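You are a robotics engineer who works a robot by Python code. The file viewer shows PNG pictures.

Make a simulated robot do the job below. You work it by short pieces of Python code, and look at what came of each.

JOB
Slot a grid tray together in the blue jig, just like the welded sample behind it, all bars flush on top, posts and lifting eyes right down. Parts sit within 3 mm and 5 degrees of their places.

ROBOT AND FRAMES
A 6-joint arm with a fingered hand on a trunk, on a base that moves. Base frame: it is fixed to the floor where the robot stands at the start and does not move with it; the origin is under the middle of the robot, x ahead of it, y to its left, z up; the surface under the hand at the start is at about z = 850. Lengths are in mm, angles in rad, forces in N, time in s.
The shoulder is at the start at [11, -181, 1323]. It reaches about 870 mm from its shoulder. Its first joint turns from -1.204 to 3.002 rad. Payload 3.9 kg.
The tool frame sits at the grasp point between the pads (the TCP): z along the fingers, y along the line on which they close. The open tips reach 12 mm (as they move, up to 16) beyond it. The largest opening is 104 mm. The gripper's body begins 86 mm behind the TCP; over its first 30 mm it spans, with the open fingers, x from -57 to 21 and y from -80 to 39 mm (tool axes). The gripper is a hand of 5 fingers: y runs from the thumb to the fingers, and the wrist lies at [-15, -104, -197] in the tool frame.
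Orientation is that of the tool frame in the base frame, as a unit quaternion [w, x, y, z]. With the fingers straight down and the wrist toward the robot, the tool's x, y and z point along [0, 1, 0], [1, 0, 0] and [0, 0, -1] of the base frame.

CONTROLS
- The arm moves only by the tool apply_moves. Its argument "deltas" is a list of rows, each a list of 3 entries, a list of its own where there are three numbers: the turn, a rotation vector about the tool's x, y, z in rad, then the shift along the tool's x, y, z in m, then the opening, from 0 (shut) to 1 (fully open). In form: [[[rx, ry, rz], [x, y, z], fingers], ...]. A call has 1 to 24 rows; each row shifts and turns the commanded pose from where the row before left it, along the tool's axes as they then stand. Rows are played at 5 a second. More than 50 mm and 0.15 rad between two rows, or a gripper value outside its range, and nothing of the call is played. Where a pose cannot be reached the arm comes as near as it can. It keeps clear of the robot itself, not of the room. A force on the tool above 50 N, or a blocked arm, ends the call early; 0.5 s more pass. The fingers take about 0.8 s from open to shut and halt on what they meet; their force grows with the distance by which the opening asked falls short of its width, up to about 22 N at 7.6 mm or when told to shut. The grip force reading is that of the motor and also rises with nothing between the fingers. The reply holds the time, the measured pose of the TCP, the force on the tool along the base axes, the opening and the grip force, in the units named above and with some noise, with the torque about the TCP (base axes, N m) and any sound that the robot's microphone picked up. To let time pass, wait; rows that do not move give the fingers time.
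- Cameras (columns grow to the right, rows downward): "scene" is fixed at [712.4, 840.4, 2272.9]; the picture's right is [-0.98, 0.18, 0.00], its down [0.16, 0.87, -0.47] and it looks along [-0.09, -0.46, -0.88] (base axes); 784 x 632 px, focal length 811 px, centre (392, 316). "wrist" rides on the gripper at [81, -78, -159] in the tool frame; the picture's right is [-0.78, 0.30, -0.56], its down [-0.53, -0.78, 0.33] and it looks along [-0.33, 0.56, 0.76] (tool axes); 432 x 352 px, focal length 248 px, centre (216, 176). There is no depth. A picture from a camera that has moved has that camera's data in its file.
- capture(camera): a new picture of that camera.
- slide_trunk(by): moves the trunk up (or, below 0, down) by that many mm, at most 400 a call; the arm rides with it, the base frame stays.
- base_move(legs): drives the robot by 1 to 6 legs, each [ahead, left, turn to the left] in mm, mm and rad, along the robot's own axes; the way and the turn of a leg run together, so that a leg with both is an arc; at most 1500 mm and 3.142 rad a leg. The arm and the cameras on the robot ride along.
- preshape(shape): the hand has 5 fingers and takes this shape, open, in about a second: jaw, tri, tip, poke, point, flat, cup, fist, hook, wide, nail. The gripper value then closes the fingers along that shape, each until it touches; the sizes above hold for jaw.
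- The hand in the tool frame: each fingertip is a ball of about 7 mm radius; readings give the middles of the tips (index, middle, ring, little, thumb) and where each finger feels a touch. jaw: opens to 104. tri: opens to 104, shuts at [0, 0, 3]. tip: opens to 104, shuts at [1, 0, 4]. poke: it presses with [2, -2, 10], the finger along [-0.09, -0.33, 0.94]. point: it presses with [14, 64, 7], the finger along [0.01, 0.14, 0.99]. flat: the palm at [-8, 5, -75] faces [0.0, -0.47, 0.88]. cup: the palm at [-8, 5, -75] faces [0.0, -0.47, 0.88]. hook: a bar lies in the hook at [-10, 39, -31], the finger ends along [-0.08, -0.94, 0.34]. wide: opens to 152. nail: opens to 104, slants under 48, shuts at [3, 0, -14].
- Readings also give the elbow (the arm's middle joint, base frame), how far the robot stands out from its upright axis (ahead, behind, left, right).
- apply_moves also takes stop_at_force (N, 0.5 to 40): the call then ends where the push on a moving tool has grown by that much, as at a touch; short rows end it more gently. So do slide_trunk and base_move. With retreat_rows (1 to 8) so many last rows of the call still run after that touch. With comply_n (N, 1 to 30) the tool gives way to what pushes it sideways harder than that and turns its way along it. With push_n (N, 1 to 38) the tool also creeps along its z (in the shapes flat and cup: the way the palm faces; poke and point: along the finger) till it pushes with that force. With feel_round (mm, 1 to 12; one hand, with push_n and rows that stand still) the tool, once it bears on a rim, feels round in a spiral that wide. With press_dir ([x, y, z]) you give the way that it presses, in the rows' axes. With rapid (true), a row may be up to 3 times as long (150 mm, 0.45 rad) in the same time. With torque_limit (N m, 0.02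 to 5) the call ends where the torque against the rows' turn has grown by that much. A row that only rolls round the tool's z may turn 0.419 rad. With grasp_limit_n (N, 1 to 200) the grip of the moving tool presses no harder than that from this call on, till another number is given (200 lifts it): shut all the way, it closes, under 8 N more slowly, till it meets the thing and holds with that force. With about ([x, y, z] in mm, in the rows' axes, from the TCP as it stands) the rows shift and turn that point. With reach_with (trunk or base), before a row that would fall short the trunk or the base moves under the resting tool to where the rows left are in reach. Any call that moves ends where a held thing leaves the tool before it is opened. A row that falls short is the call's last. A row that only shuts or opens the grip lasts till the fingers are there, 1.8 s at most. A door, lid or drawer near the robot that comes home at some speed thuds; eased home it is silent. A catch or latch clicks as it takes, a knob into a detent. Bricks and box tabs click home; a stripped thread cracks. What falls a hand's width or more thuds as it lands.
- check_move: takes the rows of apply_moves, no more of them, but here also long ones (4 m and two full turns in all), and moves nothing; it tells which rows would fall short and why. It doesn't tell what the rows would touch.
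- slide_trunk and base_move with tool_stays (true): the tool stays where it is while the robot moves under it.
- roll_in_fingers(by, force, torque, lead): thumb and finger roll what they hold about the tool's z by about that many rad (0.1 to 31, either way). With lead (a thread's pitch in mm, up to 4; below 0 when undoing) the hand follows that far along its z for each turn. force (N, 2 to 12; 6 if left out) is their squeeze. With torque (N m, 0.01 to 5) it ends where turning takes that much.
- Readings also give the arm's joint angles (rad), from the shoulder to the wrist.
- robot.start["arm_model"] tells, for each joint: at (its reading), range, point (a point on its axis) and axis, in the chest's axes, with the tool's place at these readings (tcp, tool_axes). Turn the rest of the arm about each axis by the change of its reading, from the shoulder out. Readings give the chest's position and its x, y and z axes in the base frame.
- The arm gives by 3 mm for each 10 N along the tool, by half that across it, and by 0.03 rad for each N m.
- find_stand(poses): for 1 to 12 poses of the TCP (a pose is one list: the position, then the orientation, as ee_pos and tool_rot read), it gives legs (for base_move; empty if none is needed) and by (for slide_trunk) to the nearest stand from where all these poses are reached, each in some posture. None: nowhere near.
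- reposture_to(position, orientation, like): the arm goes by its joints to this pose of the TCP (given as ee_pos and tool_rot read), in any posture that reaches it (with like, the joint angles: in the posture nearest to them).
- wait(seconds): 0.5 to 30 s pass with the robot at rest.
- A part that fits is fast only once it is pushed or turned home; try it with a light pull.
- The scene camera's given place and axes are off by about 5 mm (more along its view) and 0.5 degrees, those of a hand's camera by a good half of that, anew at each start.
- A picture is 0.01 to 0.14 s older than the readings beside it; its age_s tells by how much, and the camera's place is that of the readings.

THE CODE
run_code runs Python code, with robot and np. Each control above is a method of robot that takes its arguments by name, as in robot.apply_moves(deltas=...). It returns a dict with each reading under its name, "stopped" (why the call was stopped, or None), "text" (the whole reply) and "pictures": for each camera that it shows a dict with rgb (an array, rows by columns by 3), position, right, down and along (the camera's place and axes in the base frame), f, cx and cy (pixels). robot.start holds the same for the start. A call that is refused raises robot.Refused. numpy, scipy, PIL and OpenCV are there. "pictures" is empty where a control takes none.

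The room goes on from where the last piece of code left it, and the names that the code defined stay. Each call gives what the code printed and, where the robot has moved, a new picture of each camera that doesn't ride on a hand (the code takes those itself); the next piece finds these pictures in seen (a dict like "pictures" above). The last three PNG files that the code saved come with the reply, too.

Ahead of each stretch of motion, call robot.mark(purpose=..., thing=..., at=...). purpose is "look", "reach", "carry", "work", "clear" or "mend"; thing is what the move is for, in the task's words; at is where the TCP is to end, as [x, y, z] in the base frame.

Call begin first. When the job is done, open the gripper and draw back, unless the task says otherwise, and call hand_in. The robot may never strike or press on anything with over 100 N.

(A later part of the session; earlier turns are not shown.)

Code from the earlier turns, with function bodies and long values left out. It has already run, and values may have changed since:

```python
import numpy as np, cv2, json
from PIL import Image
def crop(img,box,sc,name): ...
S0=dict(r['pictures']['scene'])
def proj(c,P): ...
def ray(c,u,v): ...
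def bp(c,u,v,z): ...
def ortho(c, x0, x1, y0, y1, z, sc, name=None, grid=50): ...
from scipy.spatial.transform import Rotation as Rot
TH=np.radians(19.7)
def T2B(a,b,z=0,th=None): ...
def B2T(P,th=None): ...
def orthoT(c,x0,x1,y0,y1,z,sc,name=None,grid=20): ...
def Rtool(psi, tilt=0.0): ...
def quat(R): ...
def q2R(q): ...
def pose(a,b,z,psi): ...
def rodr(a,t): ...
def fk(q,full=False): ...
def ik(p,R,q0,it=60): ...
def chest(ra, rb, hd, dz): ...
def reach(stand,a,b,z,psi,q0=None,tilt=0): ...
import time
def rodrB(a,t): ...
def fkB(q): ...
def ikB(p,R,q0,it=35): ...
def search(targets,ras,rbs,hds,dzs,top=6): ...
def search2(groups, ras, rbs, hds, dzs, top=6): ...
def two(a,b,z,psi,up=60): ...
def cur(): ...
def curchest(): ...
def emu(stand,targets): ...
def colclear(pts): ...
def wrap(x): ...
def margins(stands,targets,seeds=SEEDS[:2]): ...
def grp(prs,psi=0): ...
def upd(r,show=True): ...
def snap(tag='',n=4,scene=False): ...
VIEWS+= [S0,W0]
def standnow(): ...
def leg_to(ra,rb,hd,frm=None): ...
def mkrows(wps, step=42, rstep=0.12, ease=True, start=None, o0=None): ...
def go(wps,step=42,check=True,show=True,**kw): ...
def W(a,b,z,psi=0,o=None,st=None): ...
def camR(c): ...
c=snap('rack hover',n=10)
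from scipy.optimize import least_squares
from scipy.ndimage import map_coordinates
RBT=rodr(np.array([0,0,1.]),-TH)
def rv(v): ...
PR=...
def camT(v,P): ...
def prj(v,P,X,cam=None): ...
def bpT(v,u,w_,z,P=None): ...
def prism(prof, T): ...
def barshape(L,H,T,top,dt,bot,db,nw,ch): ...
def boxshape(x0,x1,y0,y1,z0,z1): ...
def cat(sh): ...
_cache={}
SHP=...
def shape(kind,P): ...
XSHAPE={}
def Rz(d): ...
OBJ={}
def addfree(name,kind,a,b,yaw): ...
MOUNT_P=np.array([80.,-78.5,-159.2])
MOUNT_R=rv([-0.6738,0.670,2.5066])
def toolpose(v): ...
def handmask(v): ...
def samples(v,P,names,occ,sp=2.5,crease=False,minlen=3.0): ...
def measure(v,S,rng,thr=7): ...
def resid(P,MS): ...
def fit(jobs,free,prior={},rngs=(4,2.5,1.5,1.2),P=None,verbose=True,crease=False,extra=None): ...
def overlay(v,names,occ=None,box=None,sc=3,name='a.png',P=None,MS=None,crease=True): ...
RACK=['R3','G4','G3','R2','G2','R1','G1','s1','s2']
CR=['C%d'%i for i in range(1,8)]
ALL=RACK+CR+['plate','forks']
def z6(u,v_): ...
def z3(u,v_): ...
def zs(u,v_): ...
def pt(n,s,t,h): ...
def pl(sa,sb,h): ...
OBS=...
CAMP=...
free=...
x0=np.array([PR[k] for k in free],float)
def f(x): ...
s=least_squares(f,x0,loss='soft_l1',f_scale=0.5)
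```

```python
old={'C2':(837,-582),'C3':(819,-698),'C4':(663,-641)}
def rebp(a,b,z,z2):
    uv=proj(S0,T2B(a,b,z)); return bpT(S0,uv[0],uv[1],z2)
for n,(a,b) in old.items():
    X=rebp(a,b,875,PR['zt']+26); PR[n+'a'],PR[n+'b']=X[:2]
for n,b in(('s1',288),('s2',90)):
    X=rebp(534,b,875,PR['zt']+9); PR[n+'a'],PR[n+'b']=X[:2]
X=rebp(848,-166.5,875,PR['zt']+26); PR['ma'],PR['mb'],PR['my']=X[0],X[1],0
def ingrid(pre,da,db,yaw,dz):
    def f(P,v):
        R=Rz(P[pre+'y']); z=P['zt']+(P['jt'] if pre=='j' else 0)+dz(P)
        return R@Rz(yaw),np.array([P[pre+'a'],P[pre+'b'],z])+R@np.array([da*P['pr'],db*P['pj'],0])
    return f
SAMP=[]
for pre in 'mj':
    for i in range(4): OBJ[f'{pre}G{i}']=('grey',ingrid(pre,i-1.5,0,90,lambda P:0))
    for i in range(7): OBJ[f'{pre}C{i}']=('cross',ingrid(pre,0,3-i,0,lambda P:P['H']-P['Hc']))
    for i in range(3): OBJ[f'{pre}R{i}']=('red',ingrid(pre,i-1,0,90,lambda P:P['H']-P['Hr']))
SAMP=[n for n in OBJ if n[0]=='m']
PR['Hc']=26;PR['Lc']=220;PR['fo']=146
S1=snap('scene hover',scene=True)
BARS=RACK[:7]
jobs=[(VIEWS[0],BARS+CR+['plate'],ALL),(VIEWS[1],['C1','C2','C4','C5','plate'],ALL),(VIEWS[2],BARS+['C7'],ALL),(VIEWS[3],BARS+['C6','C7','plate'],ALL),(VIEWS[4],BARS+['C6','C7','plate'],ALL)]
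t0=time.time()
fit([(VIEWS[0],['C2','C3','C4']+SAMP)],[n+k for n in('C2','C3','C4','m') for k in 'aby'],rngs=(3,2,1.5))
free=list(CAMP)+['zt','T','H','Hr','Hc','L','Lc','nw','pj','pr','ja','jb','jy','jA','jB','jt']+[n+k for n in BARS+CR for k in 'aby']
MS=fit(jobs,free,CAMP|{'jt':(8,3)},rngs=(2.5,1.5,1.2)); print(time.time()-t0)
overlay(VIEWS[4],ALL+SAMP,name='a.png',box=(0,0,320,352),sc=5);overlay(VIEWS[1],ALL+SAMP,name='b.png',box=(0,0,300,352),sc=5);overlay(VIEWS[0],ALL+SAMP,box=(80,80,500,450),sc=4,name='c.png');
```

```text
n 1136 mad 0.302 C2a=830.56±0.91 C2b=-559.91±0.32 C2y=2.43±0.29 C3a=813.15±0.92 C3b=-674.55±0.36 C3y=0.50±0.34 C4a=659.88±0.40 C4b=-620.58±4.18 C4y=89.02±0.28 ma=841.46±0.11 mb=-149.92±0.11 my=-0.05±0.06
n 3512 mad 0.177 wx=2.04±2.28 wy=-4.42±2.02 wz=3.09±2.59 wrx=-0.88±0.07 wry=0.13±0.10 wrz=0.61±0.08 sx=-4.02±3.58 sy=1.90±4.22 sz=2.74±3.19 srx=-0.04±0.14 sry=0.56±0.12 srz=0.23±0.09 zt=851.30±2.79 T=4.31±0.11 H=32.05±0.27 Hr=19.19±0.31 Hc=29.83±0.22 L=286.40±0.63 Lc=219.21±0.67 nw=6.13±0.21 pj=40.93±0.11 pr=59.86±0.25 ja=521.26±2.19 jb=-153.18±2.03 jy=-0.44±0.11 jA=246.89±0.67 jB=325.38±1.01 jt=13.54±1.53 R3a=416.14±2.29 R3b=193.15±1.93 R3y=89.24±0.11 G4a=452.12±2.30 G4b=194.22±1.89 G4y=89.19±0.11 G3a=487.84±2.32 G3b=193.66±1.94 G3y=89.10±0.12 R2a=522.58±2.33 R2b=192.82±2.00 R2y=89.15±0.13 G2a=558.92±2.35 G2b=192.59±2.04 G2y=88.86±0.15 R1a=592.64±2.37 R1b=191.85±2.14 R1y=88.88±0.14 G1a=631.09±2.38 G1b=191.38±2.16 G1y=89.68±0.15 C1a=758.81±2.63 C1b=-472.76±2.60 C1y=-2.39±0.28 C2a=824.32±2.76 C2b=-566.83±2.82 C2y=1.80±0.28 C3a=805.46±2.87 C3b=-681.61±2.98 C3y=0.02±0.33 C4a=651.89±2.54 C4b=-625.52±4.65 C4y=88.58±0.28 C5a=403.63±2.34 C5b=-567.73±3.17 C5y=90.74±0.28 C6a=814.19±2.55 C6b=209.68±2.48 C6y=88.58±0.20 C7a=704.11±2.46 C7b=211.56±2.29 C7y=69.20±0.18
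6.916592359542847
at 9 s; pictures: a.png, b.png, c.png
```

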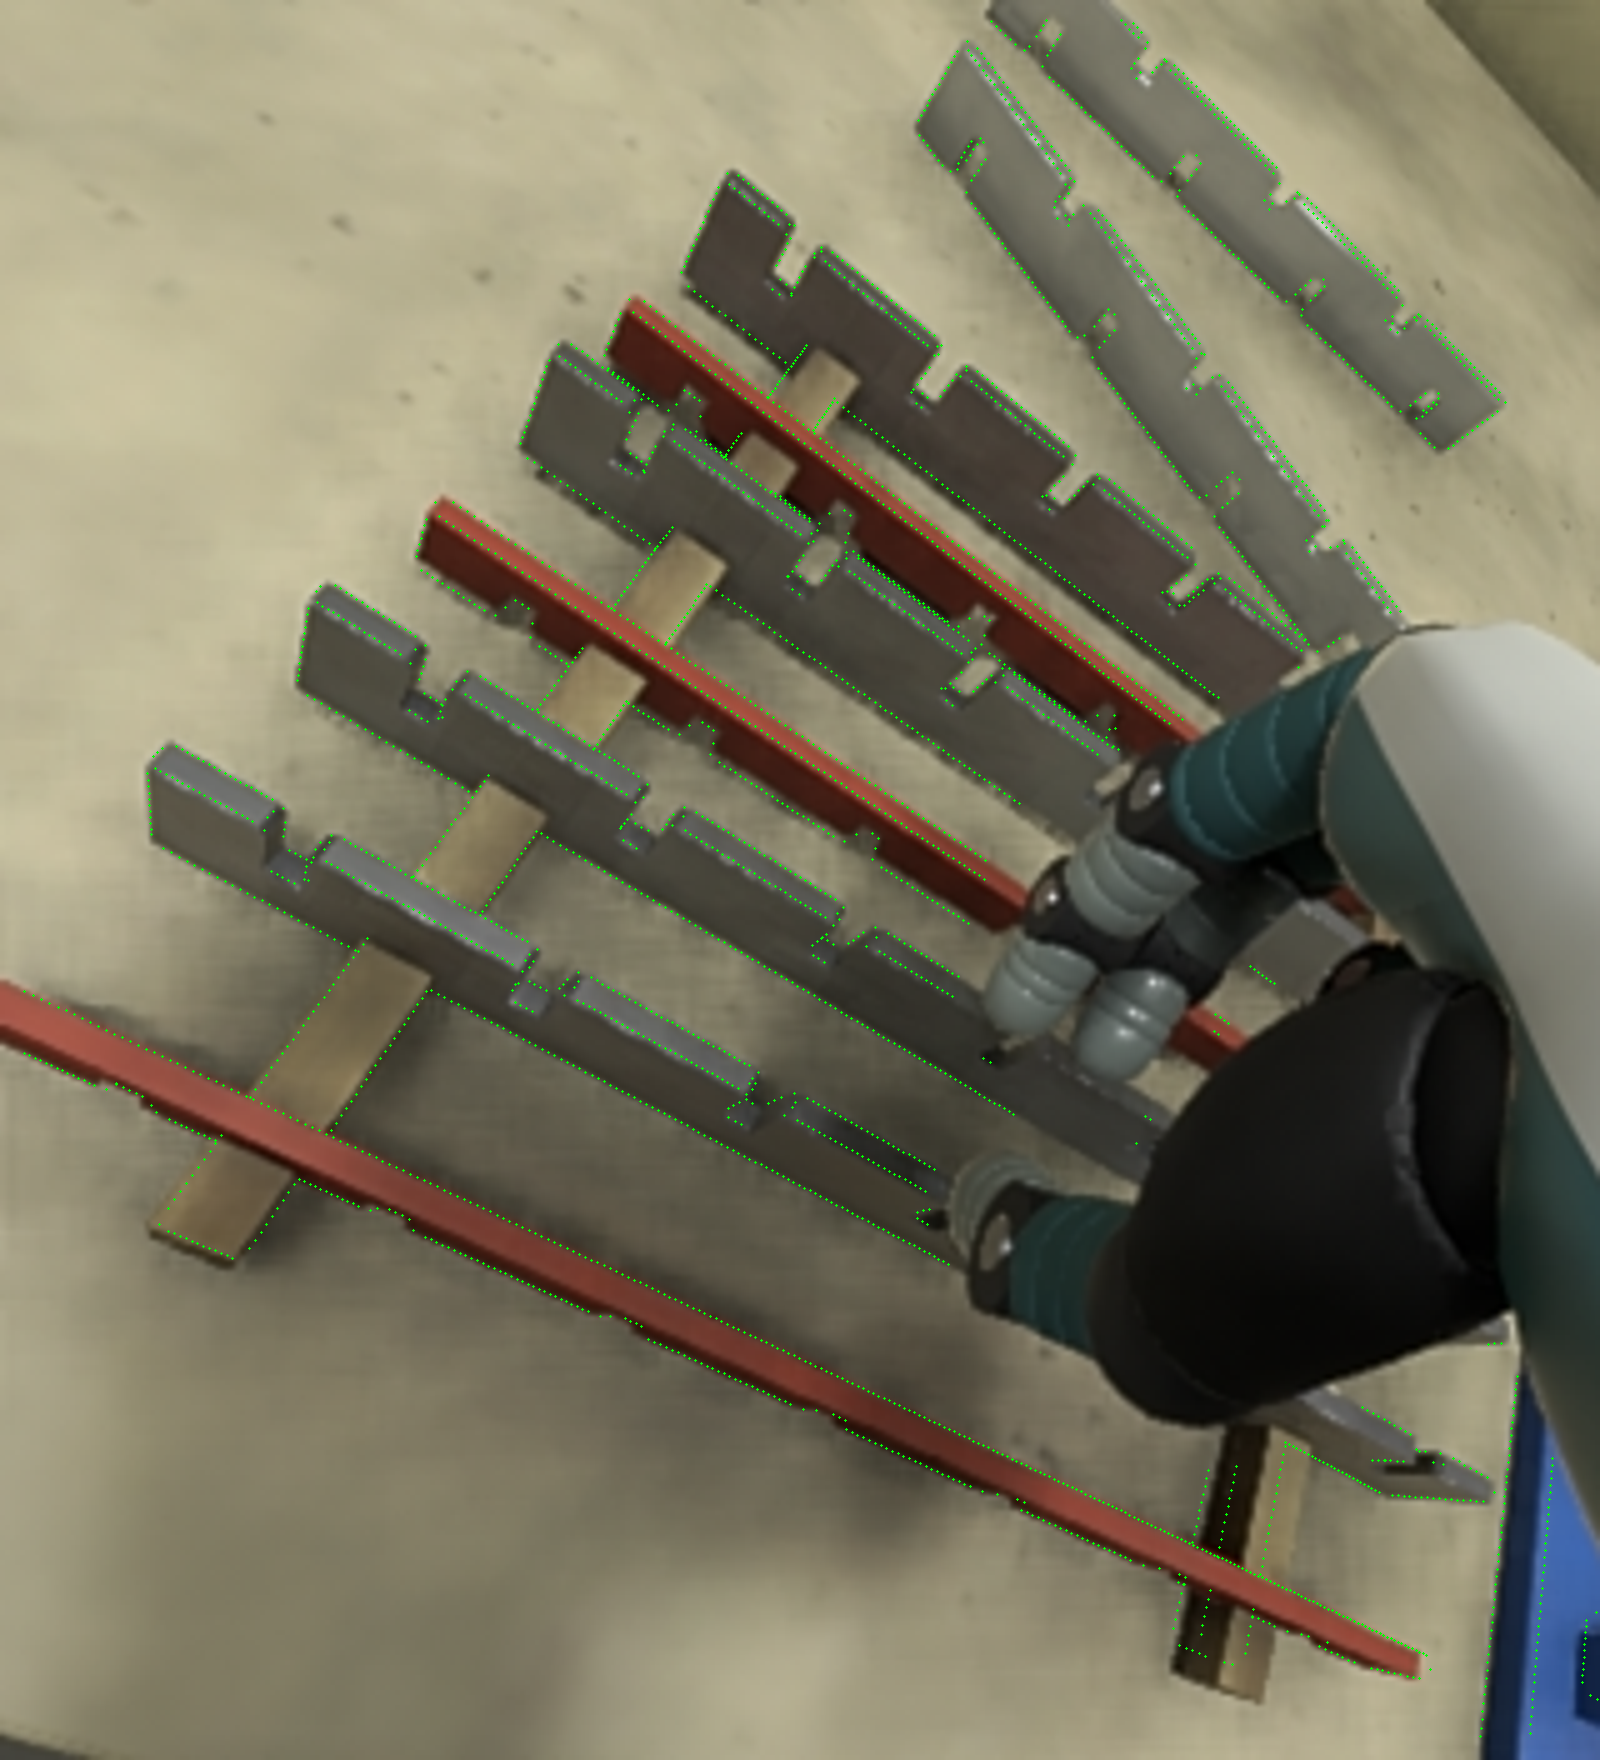

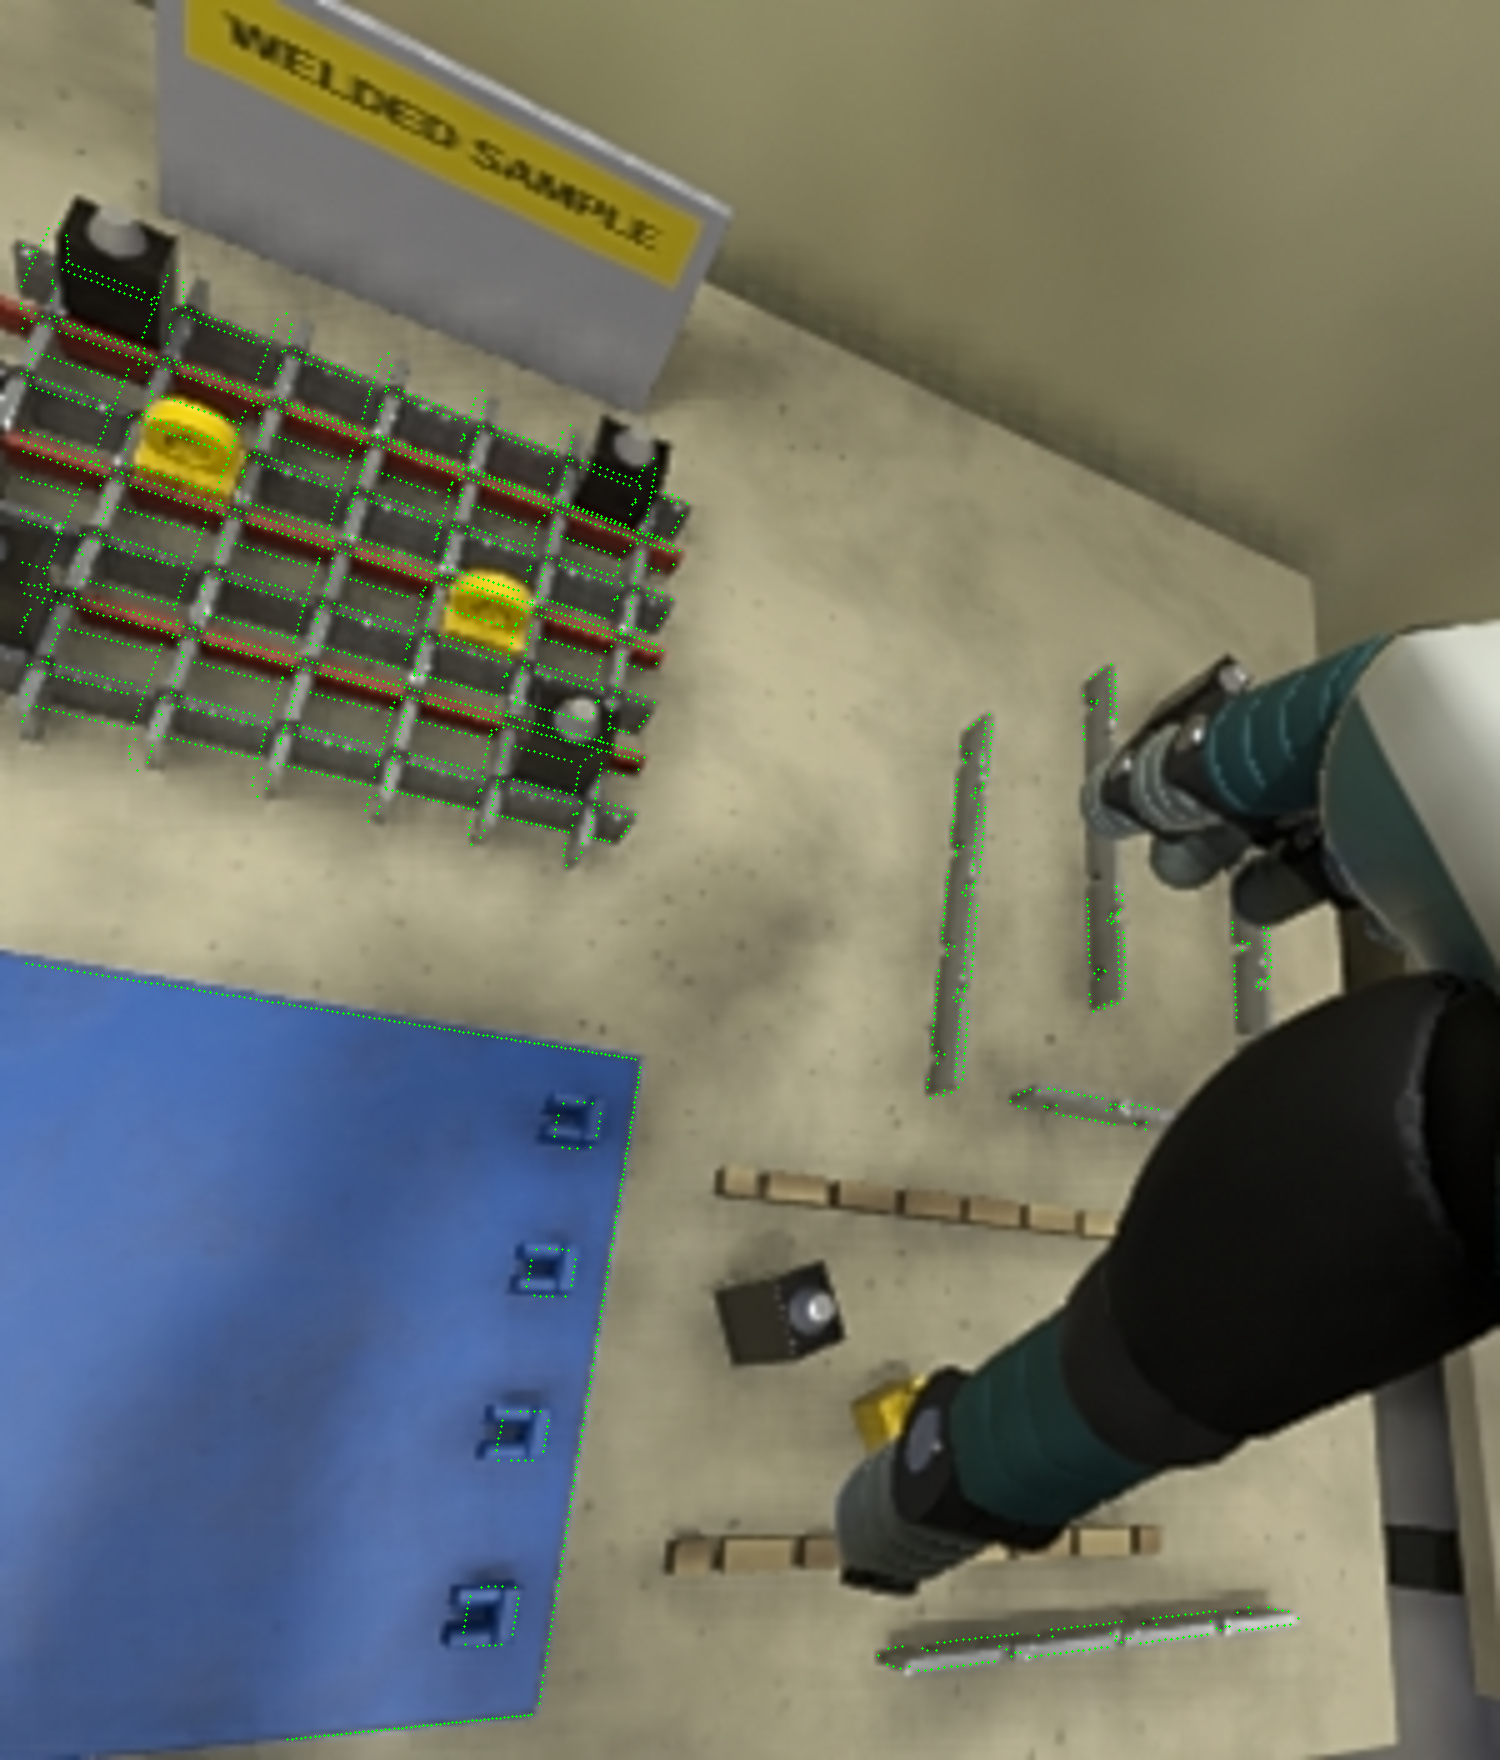

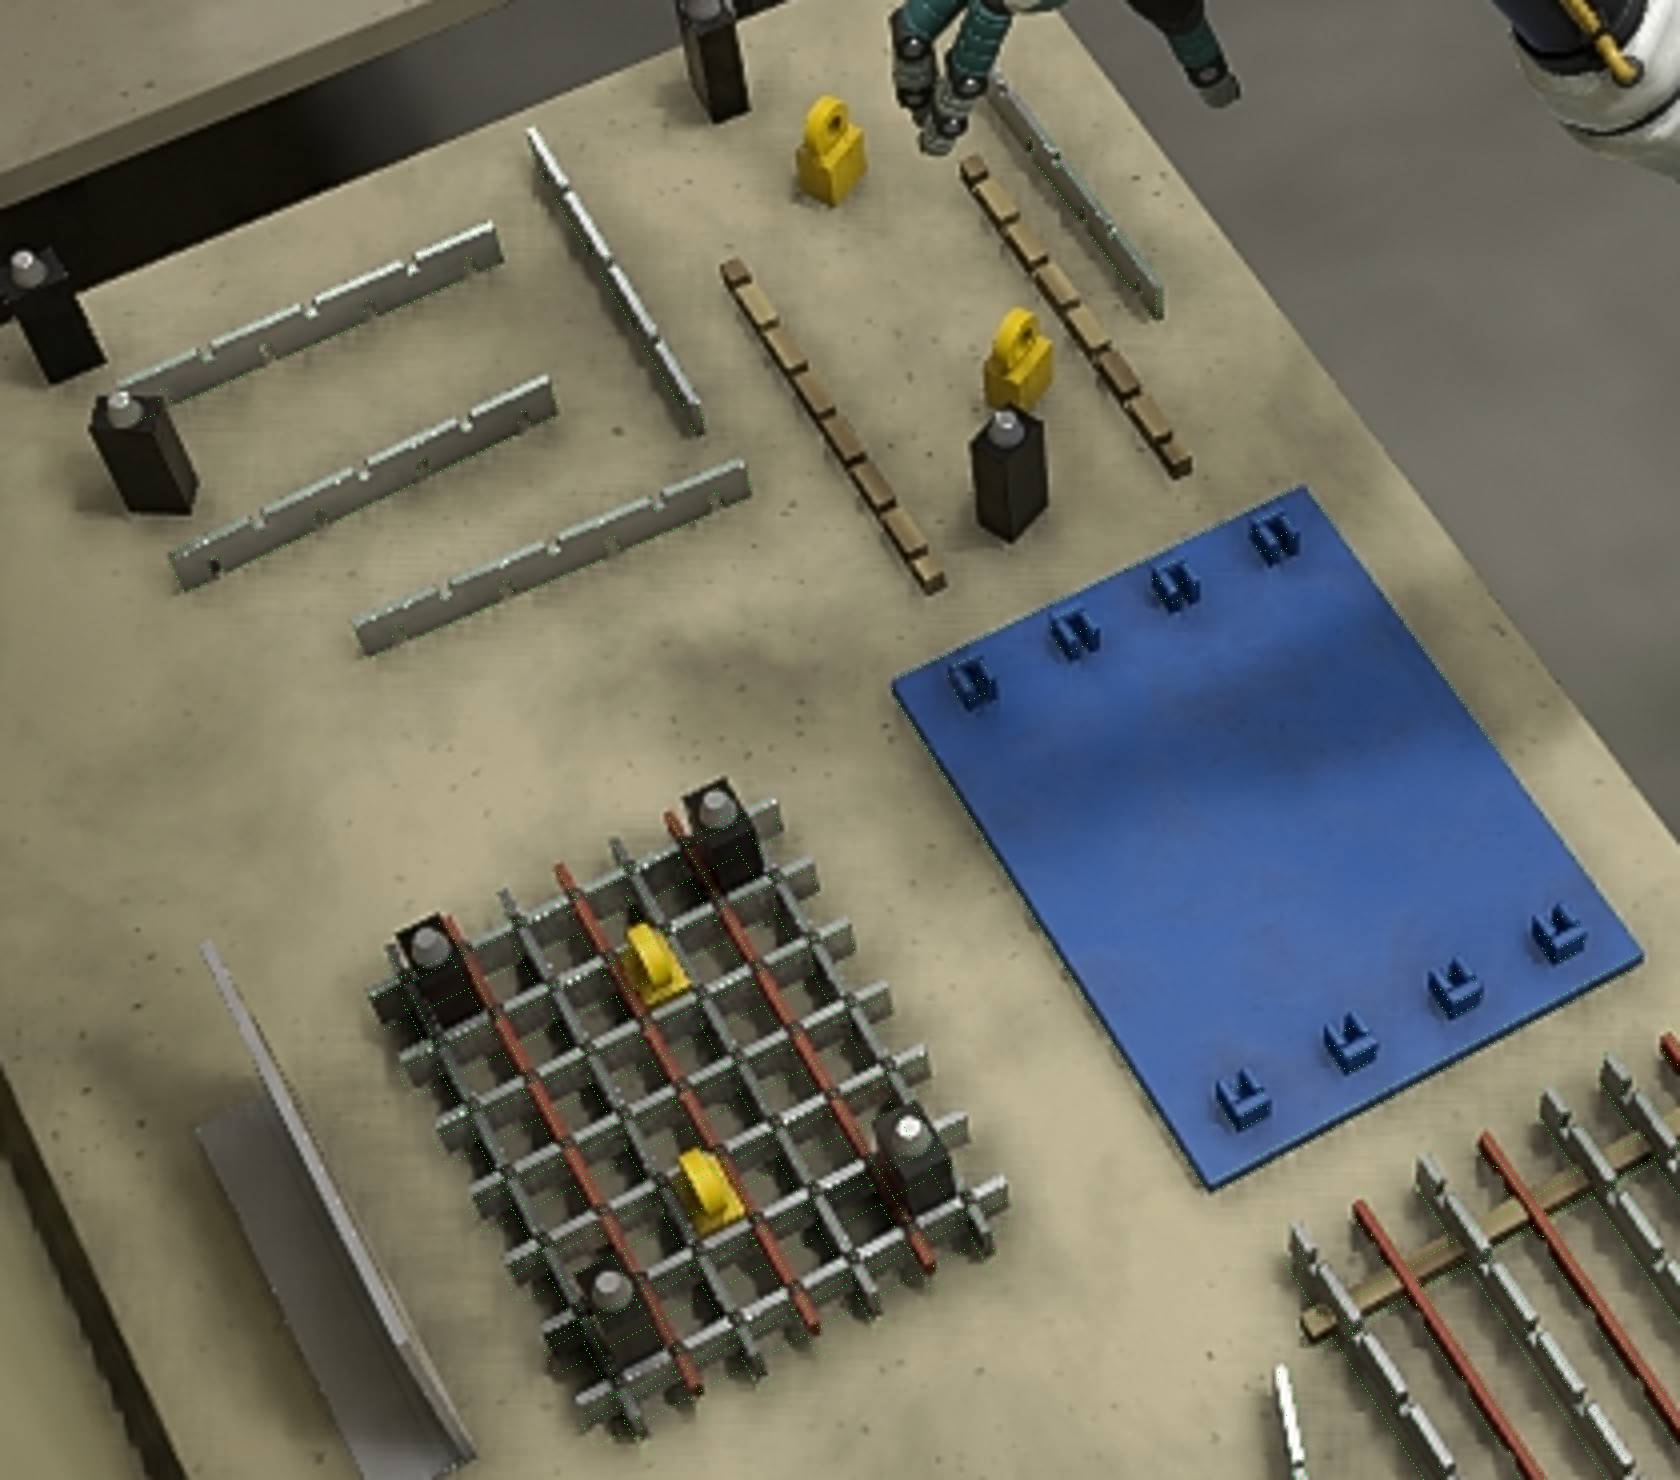

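```python
def orthoP(v,a0,a1,b0,b1,z,sc,P=None):
    P=PR if P is None else P
    xs=a1-(np.arange(int((a1-a0)*sc))+.5)/sc; ys=b1-(np.arange(int((b1-b0)*sc))+.5)/sc
    X,Y=np.meshgrid(xs,ys,indexing='ij'); Q=np.stack([X,Y,np.full_like(X,z)],-1)
    uv=prj(v,P,Q).astype(np.float32); cp,cR=camT(v,P); uv[((Q-cp)@cR)[...,2]<10]=-100
    return cv2.remap(v['rgb'],uv[...,0]-0.5,uv[...,1]-0.5,cv2.INTER_CUBIC)
PR['zr']=2.
for n in BARS: OBJ[n]=(OBJ[n][0],lambda P,v,n=n:(Rz(P[n+'y']),np.array([P[n+'a'],P[n+'b'],P['zt']+P['zr']])))
_s0=samples
NOBOT=[True]
def samples(v,P,names,occ,sp=2.5,crease=False,minlen=3.0):
    out=[]
    for s in _s0(v,P,names,occ,sp,crease,minlen):
        if NOBOT[0] and sp>2 and not s['n'].startswith('h'):
            E=shape(OBJ[s['n']][0],P)[0][s['ei']]; k=E[:,:,2].max(1)>2.0
            if not k.any(): continue
            s={kk:(vv[k] if kk!='n' else vv) for kk,vv in s.items()}
        out.append(s)
    return out
PR.update(T=5.5,H=29,Hc=29,Hr=15,L=281,pj=40.2,jt=8,zr=2.5,zt=852)
for n in ('s1','s2'): PR[n+'b']-=3
fit([(VIEWS[0],SAMP)],['ma','mb','my'],rngs=(3,2,1.5))
jobs=[(VIEWS[0],BARS+CR+['plate']+SAMP,ALL+SAMP),(VIEWS[1],['C1','C2','C4','C5','plate']+SAMP,ALL+SAMP),(VIEWS[2],BARS+['C7'],ALL),(VIEWS[3],BARS+['C6','C7','plate'],ALL),(VIEWS[4],BARS+['C6','C7','plate'],ALL)]
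free=list(CAMP)+['zt','zr','T','H','Hr','Hc','L','Lc','nw','pj','pr','ja','jb','jy','jA','jB','jt','ma','mb','my']+[n+k for n in BARS+CR for k in 'aby']
MS=fit(jobs,free,CAMP|{'jt':(8,1),'zr':(2,2)},rngs=(2.5,1.5,1.2),crease=True)
overlay(VIEWS[4],ALL+SAMP,name='a.png',box=(0,0,320,352),sc=5)
def hp(o):
    g=o.astype(np.float32).mean(2); return np.clip(128+8*(cv2.GaussianBlur(g,(0,0),1.5)-cv2.GaussianBlur(g,(0,0),8)),0,255).astype(np.uint8)
Image.fromarray(np.concatenate([hp(orthoP(VIEWS[i],420,900,300,470,PR['zt'],2.5)) for i in (0,3,4)],1)).save('b.png')
```

```text
n 571 mad 0.191 ma=843.93±0.11 mb=-150.99±0.14 my=-0.42±0.07
n 4495 mad 0.146 wx=2.27±2.28 wy=-4.11±2.12 wz=0.19±2.52 wrx=-1.12±0.07 wry=-0.28±0.08 wrz=0.24±0.07 sx=-4.29±3.34 sy=5.59±3.46 sz=10.66±3.16 srx=0.15±0.10 sry=0.87±0.10 srz=0.11±0.09 zt=856.19±2.83 zr=4.85±0.63 T=5.02±0.06 H=27.78±0.53 Hr=13.66±0.53 Hc=25.27±0.74 L=278.00±0.52 Lc=217.43±0.70 nw=6.03±0.21 pj=39.59±0.07 pr=59.33±0.12 ja=515.89±2.17 jb=-149.60±2.22 jy=-0.26±0.12 jA=250.46±0.49 jB=325.77±0.54 jt=9.16±0.76 ma=834.82±2.44 mb=-146.07±2.67 my=-0.45±0.10 R3a=412.13±2.18 R3b=195.85±2.24 R3y=89.52±0.10 G4a=447.25±2.19 G4b=197.97±2.13 G4y=89.42±0.11 G3a=482.03±2.20 G3b=197.74±2.18 G3y=89.40±0.12 R2a=516.61±2.22 R2b=197.36±2.25 R2y=89.39±0.11 G2a=551.26±2.23 G2b=197.02±2.27 G2y=89.41±0.13 R1a=585.65±2.26 R1b=196.72±2.35 R1y=89.36±0.13 G1a=619.92±2.29 G1b=196.46±2.37 G1y=89.41±0.15 C1a=750.00±2.68 C1b=-467.23±2.63 C1y=-2.01±0.28 C2a=815.08±2.76 C2b=-560.50±2.80 C2y=2.12±0.29 C3a=793.90±2.90 C3b=-674.75±2.89 C3y=0.31±0.30 C4a=643.73±2.59 C4b=-619.34±4.82 C4y=88.55±0.31 C5a=398.19±2.39 C5b=-562.13±2.91 C5y=91.89±0.36 C6a=807.40±2.42 C6b=213.17±2.66 C6y=89.12±0.19 C7a=697.99±2.37 C7b=214.61±2.50 C7y=69.45±0.17
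at 9 s; pictures: a.png, b.png
```

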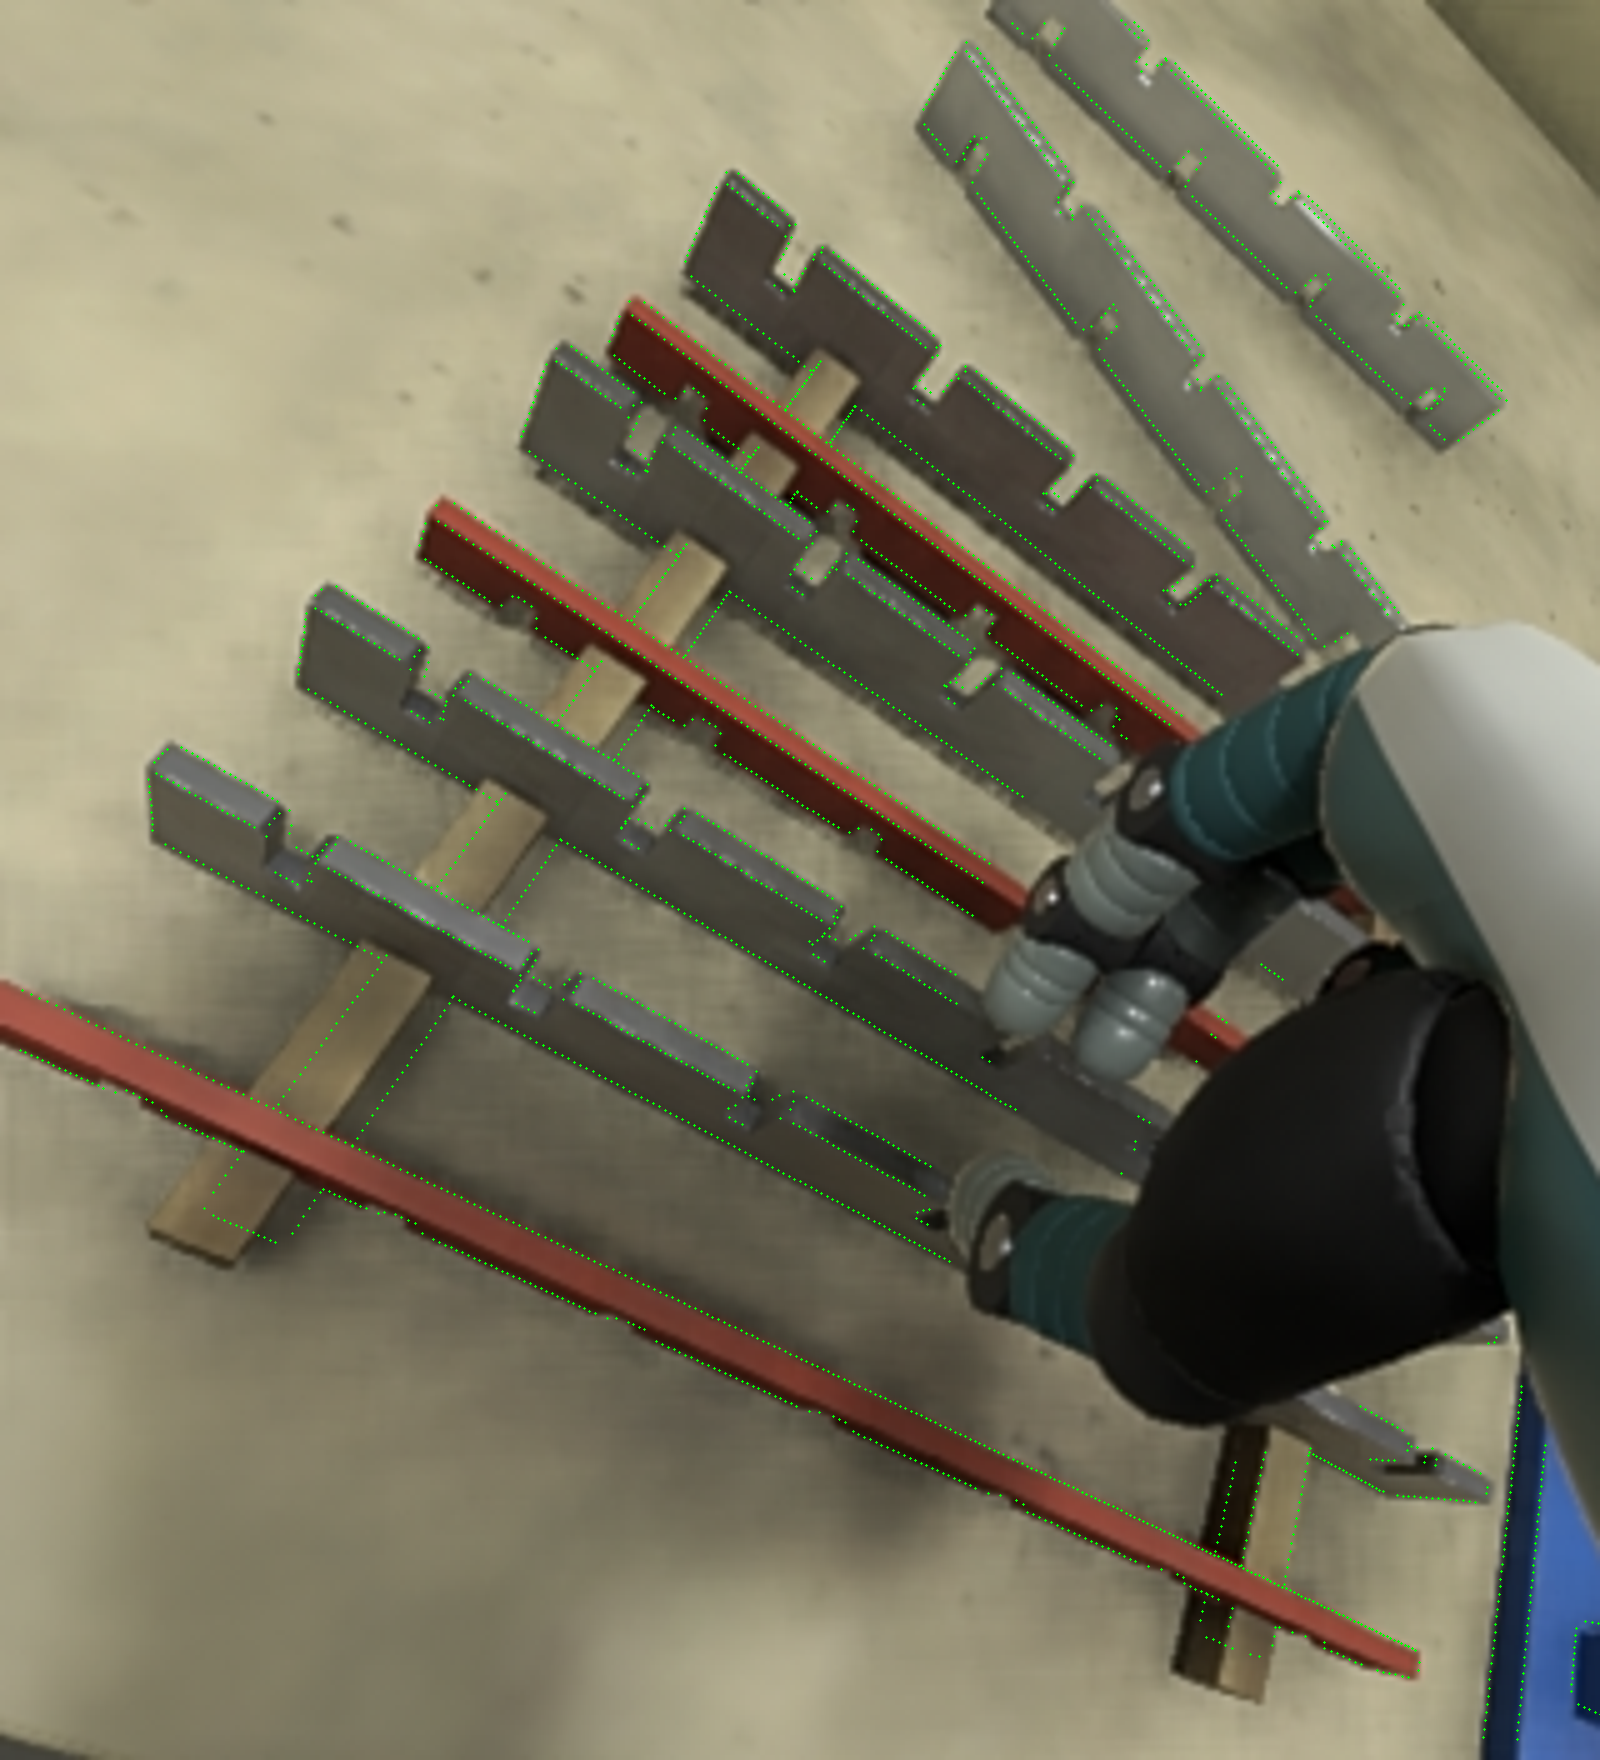

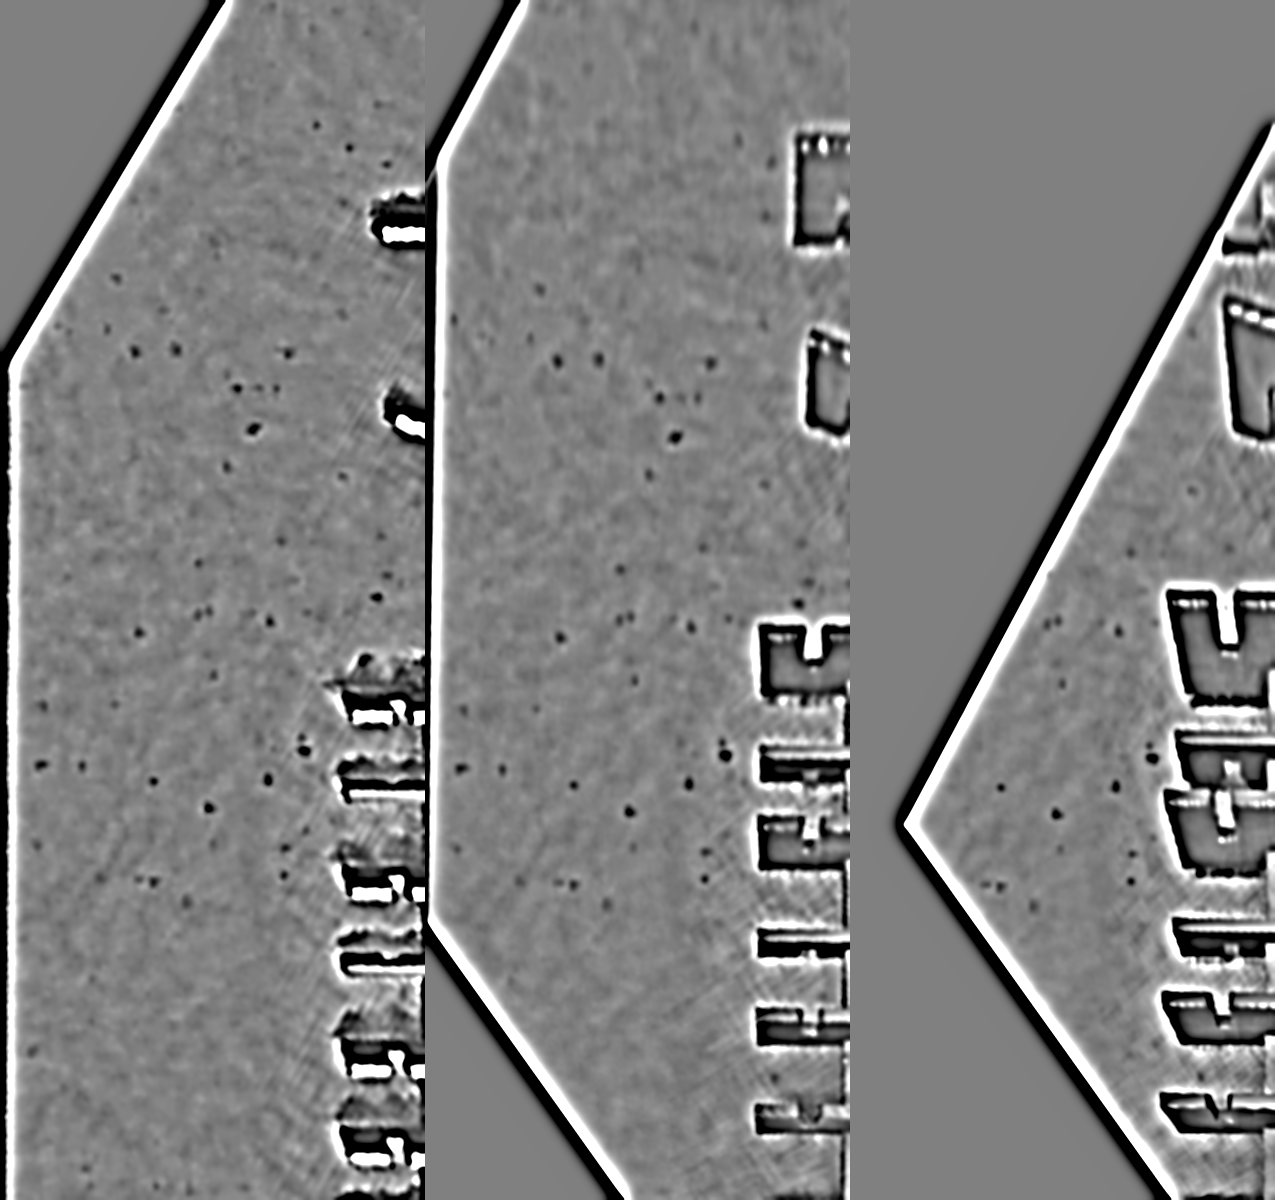

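```python
from scipy.spatial import cKDTree
from scipy.ndimage import maximum_filter, minimum_filter
def specks(v,thr=2.2,P=None):
    P=PR if P is None else P
    a0,a1,b0,b1=330,1130,-800,480; sc=1.5
    o=orthoP(v,a0,a1,b0,b1,P['zt'],sc,P).astype(np.float32)
    if 'mask' not in v: v['mask']=handmask(v)
    vm=dict(v); vm['rgb']=np.repeat((255*(1-v['mask']))[...,None],3,2).astype(np.uint8); ok=orthoP(vm,a0,a1,b0,b1,P['zt'],sc,P)[...,0]>200
    g=np.log(o.mean(2)+5)*150; g1=cv2.GaussianBlur(g,(0,0),1.5); d=cv2.GaussianBlur(g,(0,0),4.5)-g1
    ob=cv2.GaussianBlur(o,(0,0),1.5); tan=(ob[...,0]>70)&(np.abs(ob[...,0]/(ob[...,1]+1)-1.03)<0.07)&(ob[...,2]/(ob[...,1]+1)<0.87)&(ob[...,2]/(ob[...,1]+1)>0.6)&ok
    tan=cv2.erode(tan.astype(np.uint8),cv2.getStructuringElement(cv2.MORPH_ELLIPSE,(19,19)))>0
    ii,jj=np.where((d==maximum_filter(d,9))&(d>thr)&tan); out=[]
    cp,cR=camT(v,P)
    for i,j in zip(ii,jj):
        th=np.linspace(0,2*np.pi,16,endpoint=False); ring=map_coordinates(d,[i+6.5*np.sin(th),j+6.5*np.cos(th)],order=1)
        if ring.max()>0.45*d[i,j]: continue
        di=0.5*(d[i-1,j]-d[i+1,j])/(d[i-1,j]-2*d[i,j]+d[i+1,j]); dj=0.5*(d[i,j-1]-d[i,j+1])/(d[i,j-1]-2*d[i,j]+d[i,j+1])
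        X=np.array([a1-(i+di+.5)/sc,b1-(j+dj+.5)/sc,P['zt']]); dist=np.linalg.norm(X-cp)
        if v['cam']=='wrist' and dist**2/(cp[2]-P['zt'])/248>4.2: continue
        out.append(list(prj(v,P,X))+[d[i,j]])
    v['sp']=np.array(out).reshape(-1,3); return v['sp']
def bpA(v,uv,z,P):
    p,R=camT(v,P); d=np.c_[(uv[:,0]-v['cx'])/v['f'],(uv[:,1]-v['cy'])/v['f'],np.ones(len(uv))]@R.T; return p+d*((z-p[2])/d[:,2])[:,None]
SM=dict(S0); SM['rgb']=np.where((S0['mask']>0)[...,None],S1['rgb'],np.where((handmask(S1)>0)[...,None],S0['rgb'],(S0['rgb'].astype(float)+S1['rgb'])/2)).astype(np.uint8); SM['mask']=(S0['mask']&handmask(S1)); SM.pop('f32',None)
print(len(specks(SM)))
def match(v,tol=5,P=None):
    P=PR if P is None else P
    M=bpA(SM,SM['sp'],P['zt'],P)[:,:2]; X=bpA(v,v['sp'],P['zt'],P)[:,:2]
    d,j=cKDTree(M).query(X); k=d<tol
    if k.sum()>3:
        e=X[k]-M[j[k]]; md=np.median(e,0); d,j=cKDTree(M).query(X-md); k=d<min(tol,3.5)
    v['mt']=(np.where(k)[0],j[k]); return X[k]-M[j[k]]
for i in (1,2,3,4):
    specks(VIEWS[i]); e=match(VIEWS[i],7); print(i,len(VIEWS[i]['sp']),len(e),e.mean(0).round(2) if len(e) else '',e.std(0).round(2) if len(e) else '')
def spres(P,vs):
    M=bpA(SM,SM['sp'],P['zt'],P); o=[]
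    for v in vs:
        i,j=v['mt']
        if len(i): o.append((bpA(v,v['sp'][i],P['zt'],P)-M[j])[:,:2].ravel())
    return np.concatenate(o)
def calib(vs,free,prior):
    x0=np.array([PR[k] for k in free],float)
    def f(x):
        P=dict(PR);P.update(zip(free,x)); e=spres(P,vs); e=np.sign(e)*np.sqrt(2*0.25*(np.sqrt(1+(e/0.5)**2)-1))
        return np.r_[e/0.4,[(P[k]-prior[k][0])/prior[k][1] for k in free if k in prior]]
    s=least_squares(f,x0,diff_step=None,x_scale='jac'); PR.update(zip(free,s.x)); sd=np.sqrt(np.diag(np.linalg.pinv(s.jac.T@s.jac)))
    print(' '.join(f'{k}={PR[k]:.2f}±{e:.2f}' for k,e in zip(free,sd)))
    for v in vs:
        e=spres(PR,[v]).reshape(-1,2) if len(v['mt'][0]) else np.zeros((1,2)); print(v['tag'],len(v['mt'][0]),np.median(e,0).round(2),np.median(np.abs(e),0).round(2))
vs=[VIEWS[i] for i in (1,2,3,4)]
for it in range(2):
    calib(vs,list(CAMP)+['zt'],CAMP)
    for v in vs: match(v,3)
```

```text
970
1 200 121 [ 2.46 -0.59] [0.76 0.7 ]
2 57 3 [2.75 0.4 ] [0.91 4.33]
3 115 61 [-2.96  1.59] [1.35 0.54]
4 71 23 [-3.43  0.96] [1.28 0.41]
wx=1.37±2.10 wy=-10.88±1.34 wz=6.10±2.18 wrx=-0.33±0.05 wry=-0.12±0.04 wrz=0.03±0.05 sx=-13.71±2.05 sy=9.33±2.09 sz=-13.62±2.84 srx=-0.08±0.04 sry=0.66±0.04 srz=-0.29±0.06 zt=849.62±2.66
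start 121 [0.05 0.06] [0.31 0.37]
stand1 3 [ 5.86 -0.32] [5.86 5.36]
rack high 61 [ 0.1  -0.14] [0.26 0.19]
rack hover 23 [-0.46  0.52] [0.49 0.61]
wx=6.28±2.38 wy=-8.60±1.33 wz=9.47±2.31 wrx=-0.47±0.06 wry=0.09±0.04 wrz=0.17±0.07 sx=-19.57±2.51 sy=4.08±2.36 sz=-10.30±2.81 srx=-0.05±0.04 sry=0.74±0.05 srz=-0.05±0.08 zt=849.34±2.65
start 121 [0.05 0.05] [0.32 0.36]
stand1 0 [0. 0.] [0. 0.]
rack high 64 [ 0.23 -0.11] [0.25 0.17]
rack hover 34 [-0.53  0.49] [0.53 0.6 ]
at 9 s; pictures: none, as the robot has not moved
```

```python
PR.update(wk=0.,sk=0.,wf=0.,sf=0.)
def camT(v,P):
    R=RBT@camR(v); p=RBT@np.asarray(v['position'])
    k='w' if v['cam']=='wrist' else 's'
    p=p+R@np.array([P[k+'x'],P[k+'y'],P[k+'z']]); R=R@rv(np.radians([P[k+'rx'],P[k+'ry'],P[k+'rz']]))
    for g in (v.get('grp'),v.get('own')):
        if g and g+'a' in P:
            dR=rv(np.radians([P.get(g+'ra',0),P.get(g+'rb',0),P[g+'y']])); c0=v.get('piv_'+g,np.array([530.,0,870]))
            p=dR@(p-c0)+c0+np.array([P[g+'a'],P[g+'b'],P.get(g+'z',0)]); R=dR@R
    return p,R
def prj(v,P,X,cam=None):
    p,R=camT(v,P) if cam is None else cam; d=(X-p)@R; k=v['cam'][0]
    x=d[...,0]/d[...,2];y=d[...,1]/d[...,2]; s=v['f']*(1+P[k+'f']/100)*(1+P[k+'k']/100*np.minimum(x*x+y*y,2.0))
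    return np.stack([v['cx']+s*x,v['cy']+s*y],-1)
def bpA(v,uv,z,P):
    p,R=camT(v,P); k=v['cam'][0]; f_=v['f']*(1+P[k+'f']/100); xd=np.c_[(uv[:,0]-v['cx'])/f_,(uv[:,1]-v['cy'])/f_]; x=xd
    if P[k+'k']!=0:
        for i in range(6): x=xd/(1+P[k+'k']/100*(x**2).sum(1,keepdims=True))
    d=np.c_[x,np.ones(len(uv))]@R.T; return p+d*((z-p[2])/d[:,2])[:,None]
def bpT(v,u,w_,z,P=None): return bpA(v,np.array([[u,w_]],float),z,PR if P is None else P)[0]
for i in (2,3,4): VIEWS[i]['grp']='B1'
PR.update(B1a=0.,B1b=0.,B1y=0.)
vs=[VIEWS[i] for i in (1,3,4)]
SAVE=dict(PR)
for nm,ex,pr in [('dist',['wk','sk'],{}),('focal',['wf','sf'],{'wf':(0,2),'sf':(0,2)}),('base',['B1a','B1b','B1y'],{}),('all',['wk','sk','wf','sf','B1a','B1b','B1y'],{'wf':(0,2),'sf':(0,2),'B1a':(0,3),'B1b':(0,3),'B1y':(0,.3)})]:
    PR.update(SAVE); print('--',nm); calib(vs,list(CAMP)+['zt']+ex,CAMP|pr)
```

```text
-- dist
wx=5.99±2.38 wy=-7.59±1.37 wz=7.89±2.34 wrx=-0.44±0.06 wry=0.01±0.05 wrz=0.14±0.07 sx=-19.91±2.51 sy=5.28±2.39 sz=-7.55±2.89 srx=-0.01±0.04 sry=0.81±0.05 srz=-0.12±0.08 zt=849.48±2.66 wk=0.31±0.11 sk=-1.47±0.41
start 121 [0.04 0.07] [0.29 0.39]
rack high 64 [ 0.23 -0.11] [0.24 0.17]
rack hover 34 [-0.47  0.43] [0.47 0.6 ]
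-- focal
wx=5.41±2.38 wy=-13.52±1.52 wz=12.59±2.42 wrx=-0.55±0.06 wry=-0.01±0.05 wrz=0.08±0.07 sx=-21.25±2.52 sy=14.07±2.93 sz=-17.46±4.37 srx=0.17±0.05 sry=0.76±0.05 srz=-0.13±0.08 zt=849.71±2.70 wf=-0.84±0.11 sf=0.30±0.25
start 121 [0.04 0.04] [0.27 0.35]
rack high 64 [ 0.21 -0.08] [0.26 0.19]
rack hover 34 [-0.46  0.25] [0.46 0.35]
-- base
wx=-2.03±2.67 wy=2.51±2.71 wz=-1.98±2.68 wrx=-1.05±0.09 wry=0.47±0.07 wrz=1.03±0.13 sx=-16.39±3.34 sy=3.20±2.85 sz=-9.44±2.82 srx=-0.07±0.04 sry=1.18±0.08 srz=0.91±0.15 zt=850.70±2.66 B1a=12.82±1.83 B1b=6.85±1.04 B1y=0.10±0.03
start 121 [0.03 0.03] [0.27 0.36]
rack high 64 [ 0.12 -0.13] [0.18 0.2 ]
rack hover 34 [-0.26  0.29] [0.33 0.38]
-- all
wx=1.62±2.59 wy=2.59±2.66 wz=3.30±2.72 wrx=-0.78±0.09 wry=0.11±0.08 wrz=0.41±0.13 sx=-9.80±3.39 sy=10.59±3.04 sz=-18.79±4.63 srx=0.22±0.06 sry=1.00±0.07 srz=0.23±0.15 zt=849.97±2.77 wk=-0.11±0.11 sk=-1.00±0.45 wf=-1.15±0.17 sf=0.48±0.28 B1a=3.80±1.75 B1b=8.77±1.07 B1y=-0.03±0.03
start 121 [0.01 0.03] [0.27 0.33]
rack high 64 [ 0.12 -0.06] [0.19 0.17]
rack hover 34 [-0.18  0.2 ] [0.26 0.23]
at 9 s; pictures: none, as the robot has not moved
```

```python
v4=VIEWS[4]
print(v4['position'],v4['right'],v4['along'],v4['r']['ee_pos'],v4['r']['joint angles'])
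for k in range(2):
    r=upd(robot.wait(seconds=0.5)); c=snap('rack hover again',n=6)
    print(c['position'],c['right'],c['along'],r['ee_pos'],r['joint angles'],r['robot x, y, heading'],r['chest position'])
    g=lambda v: cv2.cvtColor(v['rgb'],cv2.COLOR_RGB2GRAY).astype(np.float32)[:300,:180]
    print(cv2.findTransformECC(g(v4),g(c),np.eye(2,3,dtype=np.float32),cv2.MOTION_TRANSLATION)[1][:,2])
```

```text
[ 257.4  395.1 1086. ] [ 0.5432 -0.6312  0.5536] [ 0.6345 -0.123  -0.763 ] [359.2, 348.5, 926.1] [0.066, 0.354, 0.0, 1.944, 0.124, -1.391, 0.41]
t 9.0 T [455.6 206.7 926. ] psi 0.09 tilt [ 0.25 -0.04] F [-0.1, -1.2, -0.3] M [0.0, 0.03, -0.03] w 19.0 g 0.0 stop None
   > mean force: [0.19, 0.13, 0.1]
[ 257.3  394.9 1085.9] [ 0.5432 -0.6311  0.5537] [ 0.6346 -0.1231 -0.763 ] [359.2, 348.2, 926.0] [0.066, 0.354, 0.0, 1.944, 0.124, -1.391, 0.41] [-211.8, 348.8, 0.646] [-232.5, 329.5, 1321.7]
[-0.13036297 -0.23192872]
t 9.5 T [455.6 206.8 926.1] psi 0.25 tilt [ 0.25 -0.04] F [0.6, -0.4, -0.9] M [-0.04, 0.02, 0.03] w 19.2 g 0.0 stop None
   > mean force: [0.21, -0.54, -0.11]
[ 257.4  395.  1086. ] [ 0.5432 -0.6311  0.5537] [ 0.6347 -0.123  -0.7629] [359.2, 348.3, 926.1] [0.066, 0.354, 0.0, 1.944, 0.124, -1.391, 0.41] [-211.8, 348.8, 0.646] [-232.5, 329.5, 1321.7]
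[-0.09103325 -0.11015189]
at 10 s; pictures: scene
```

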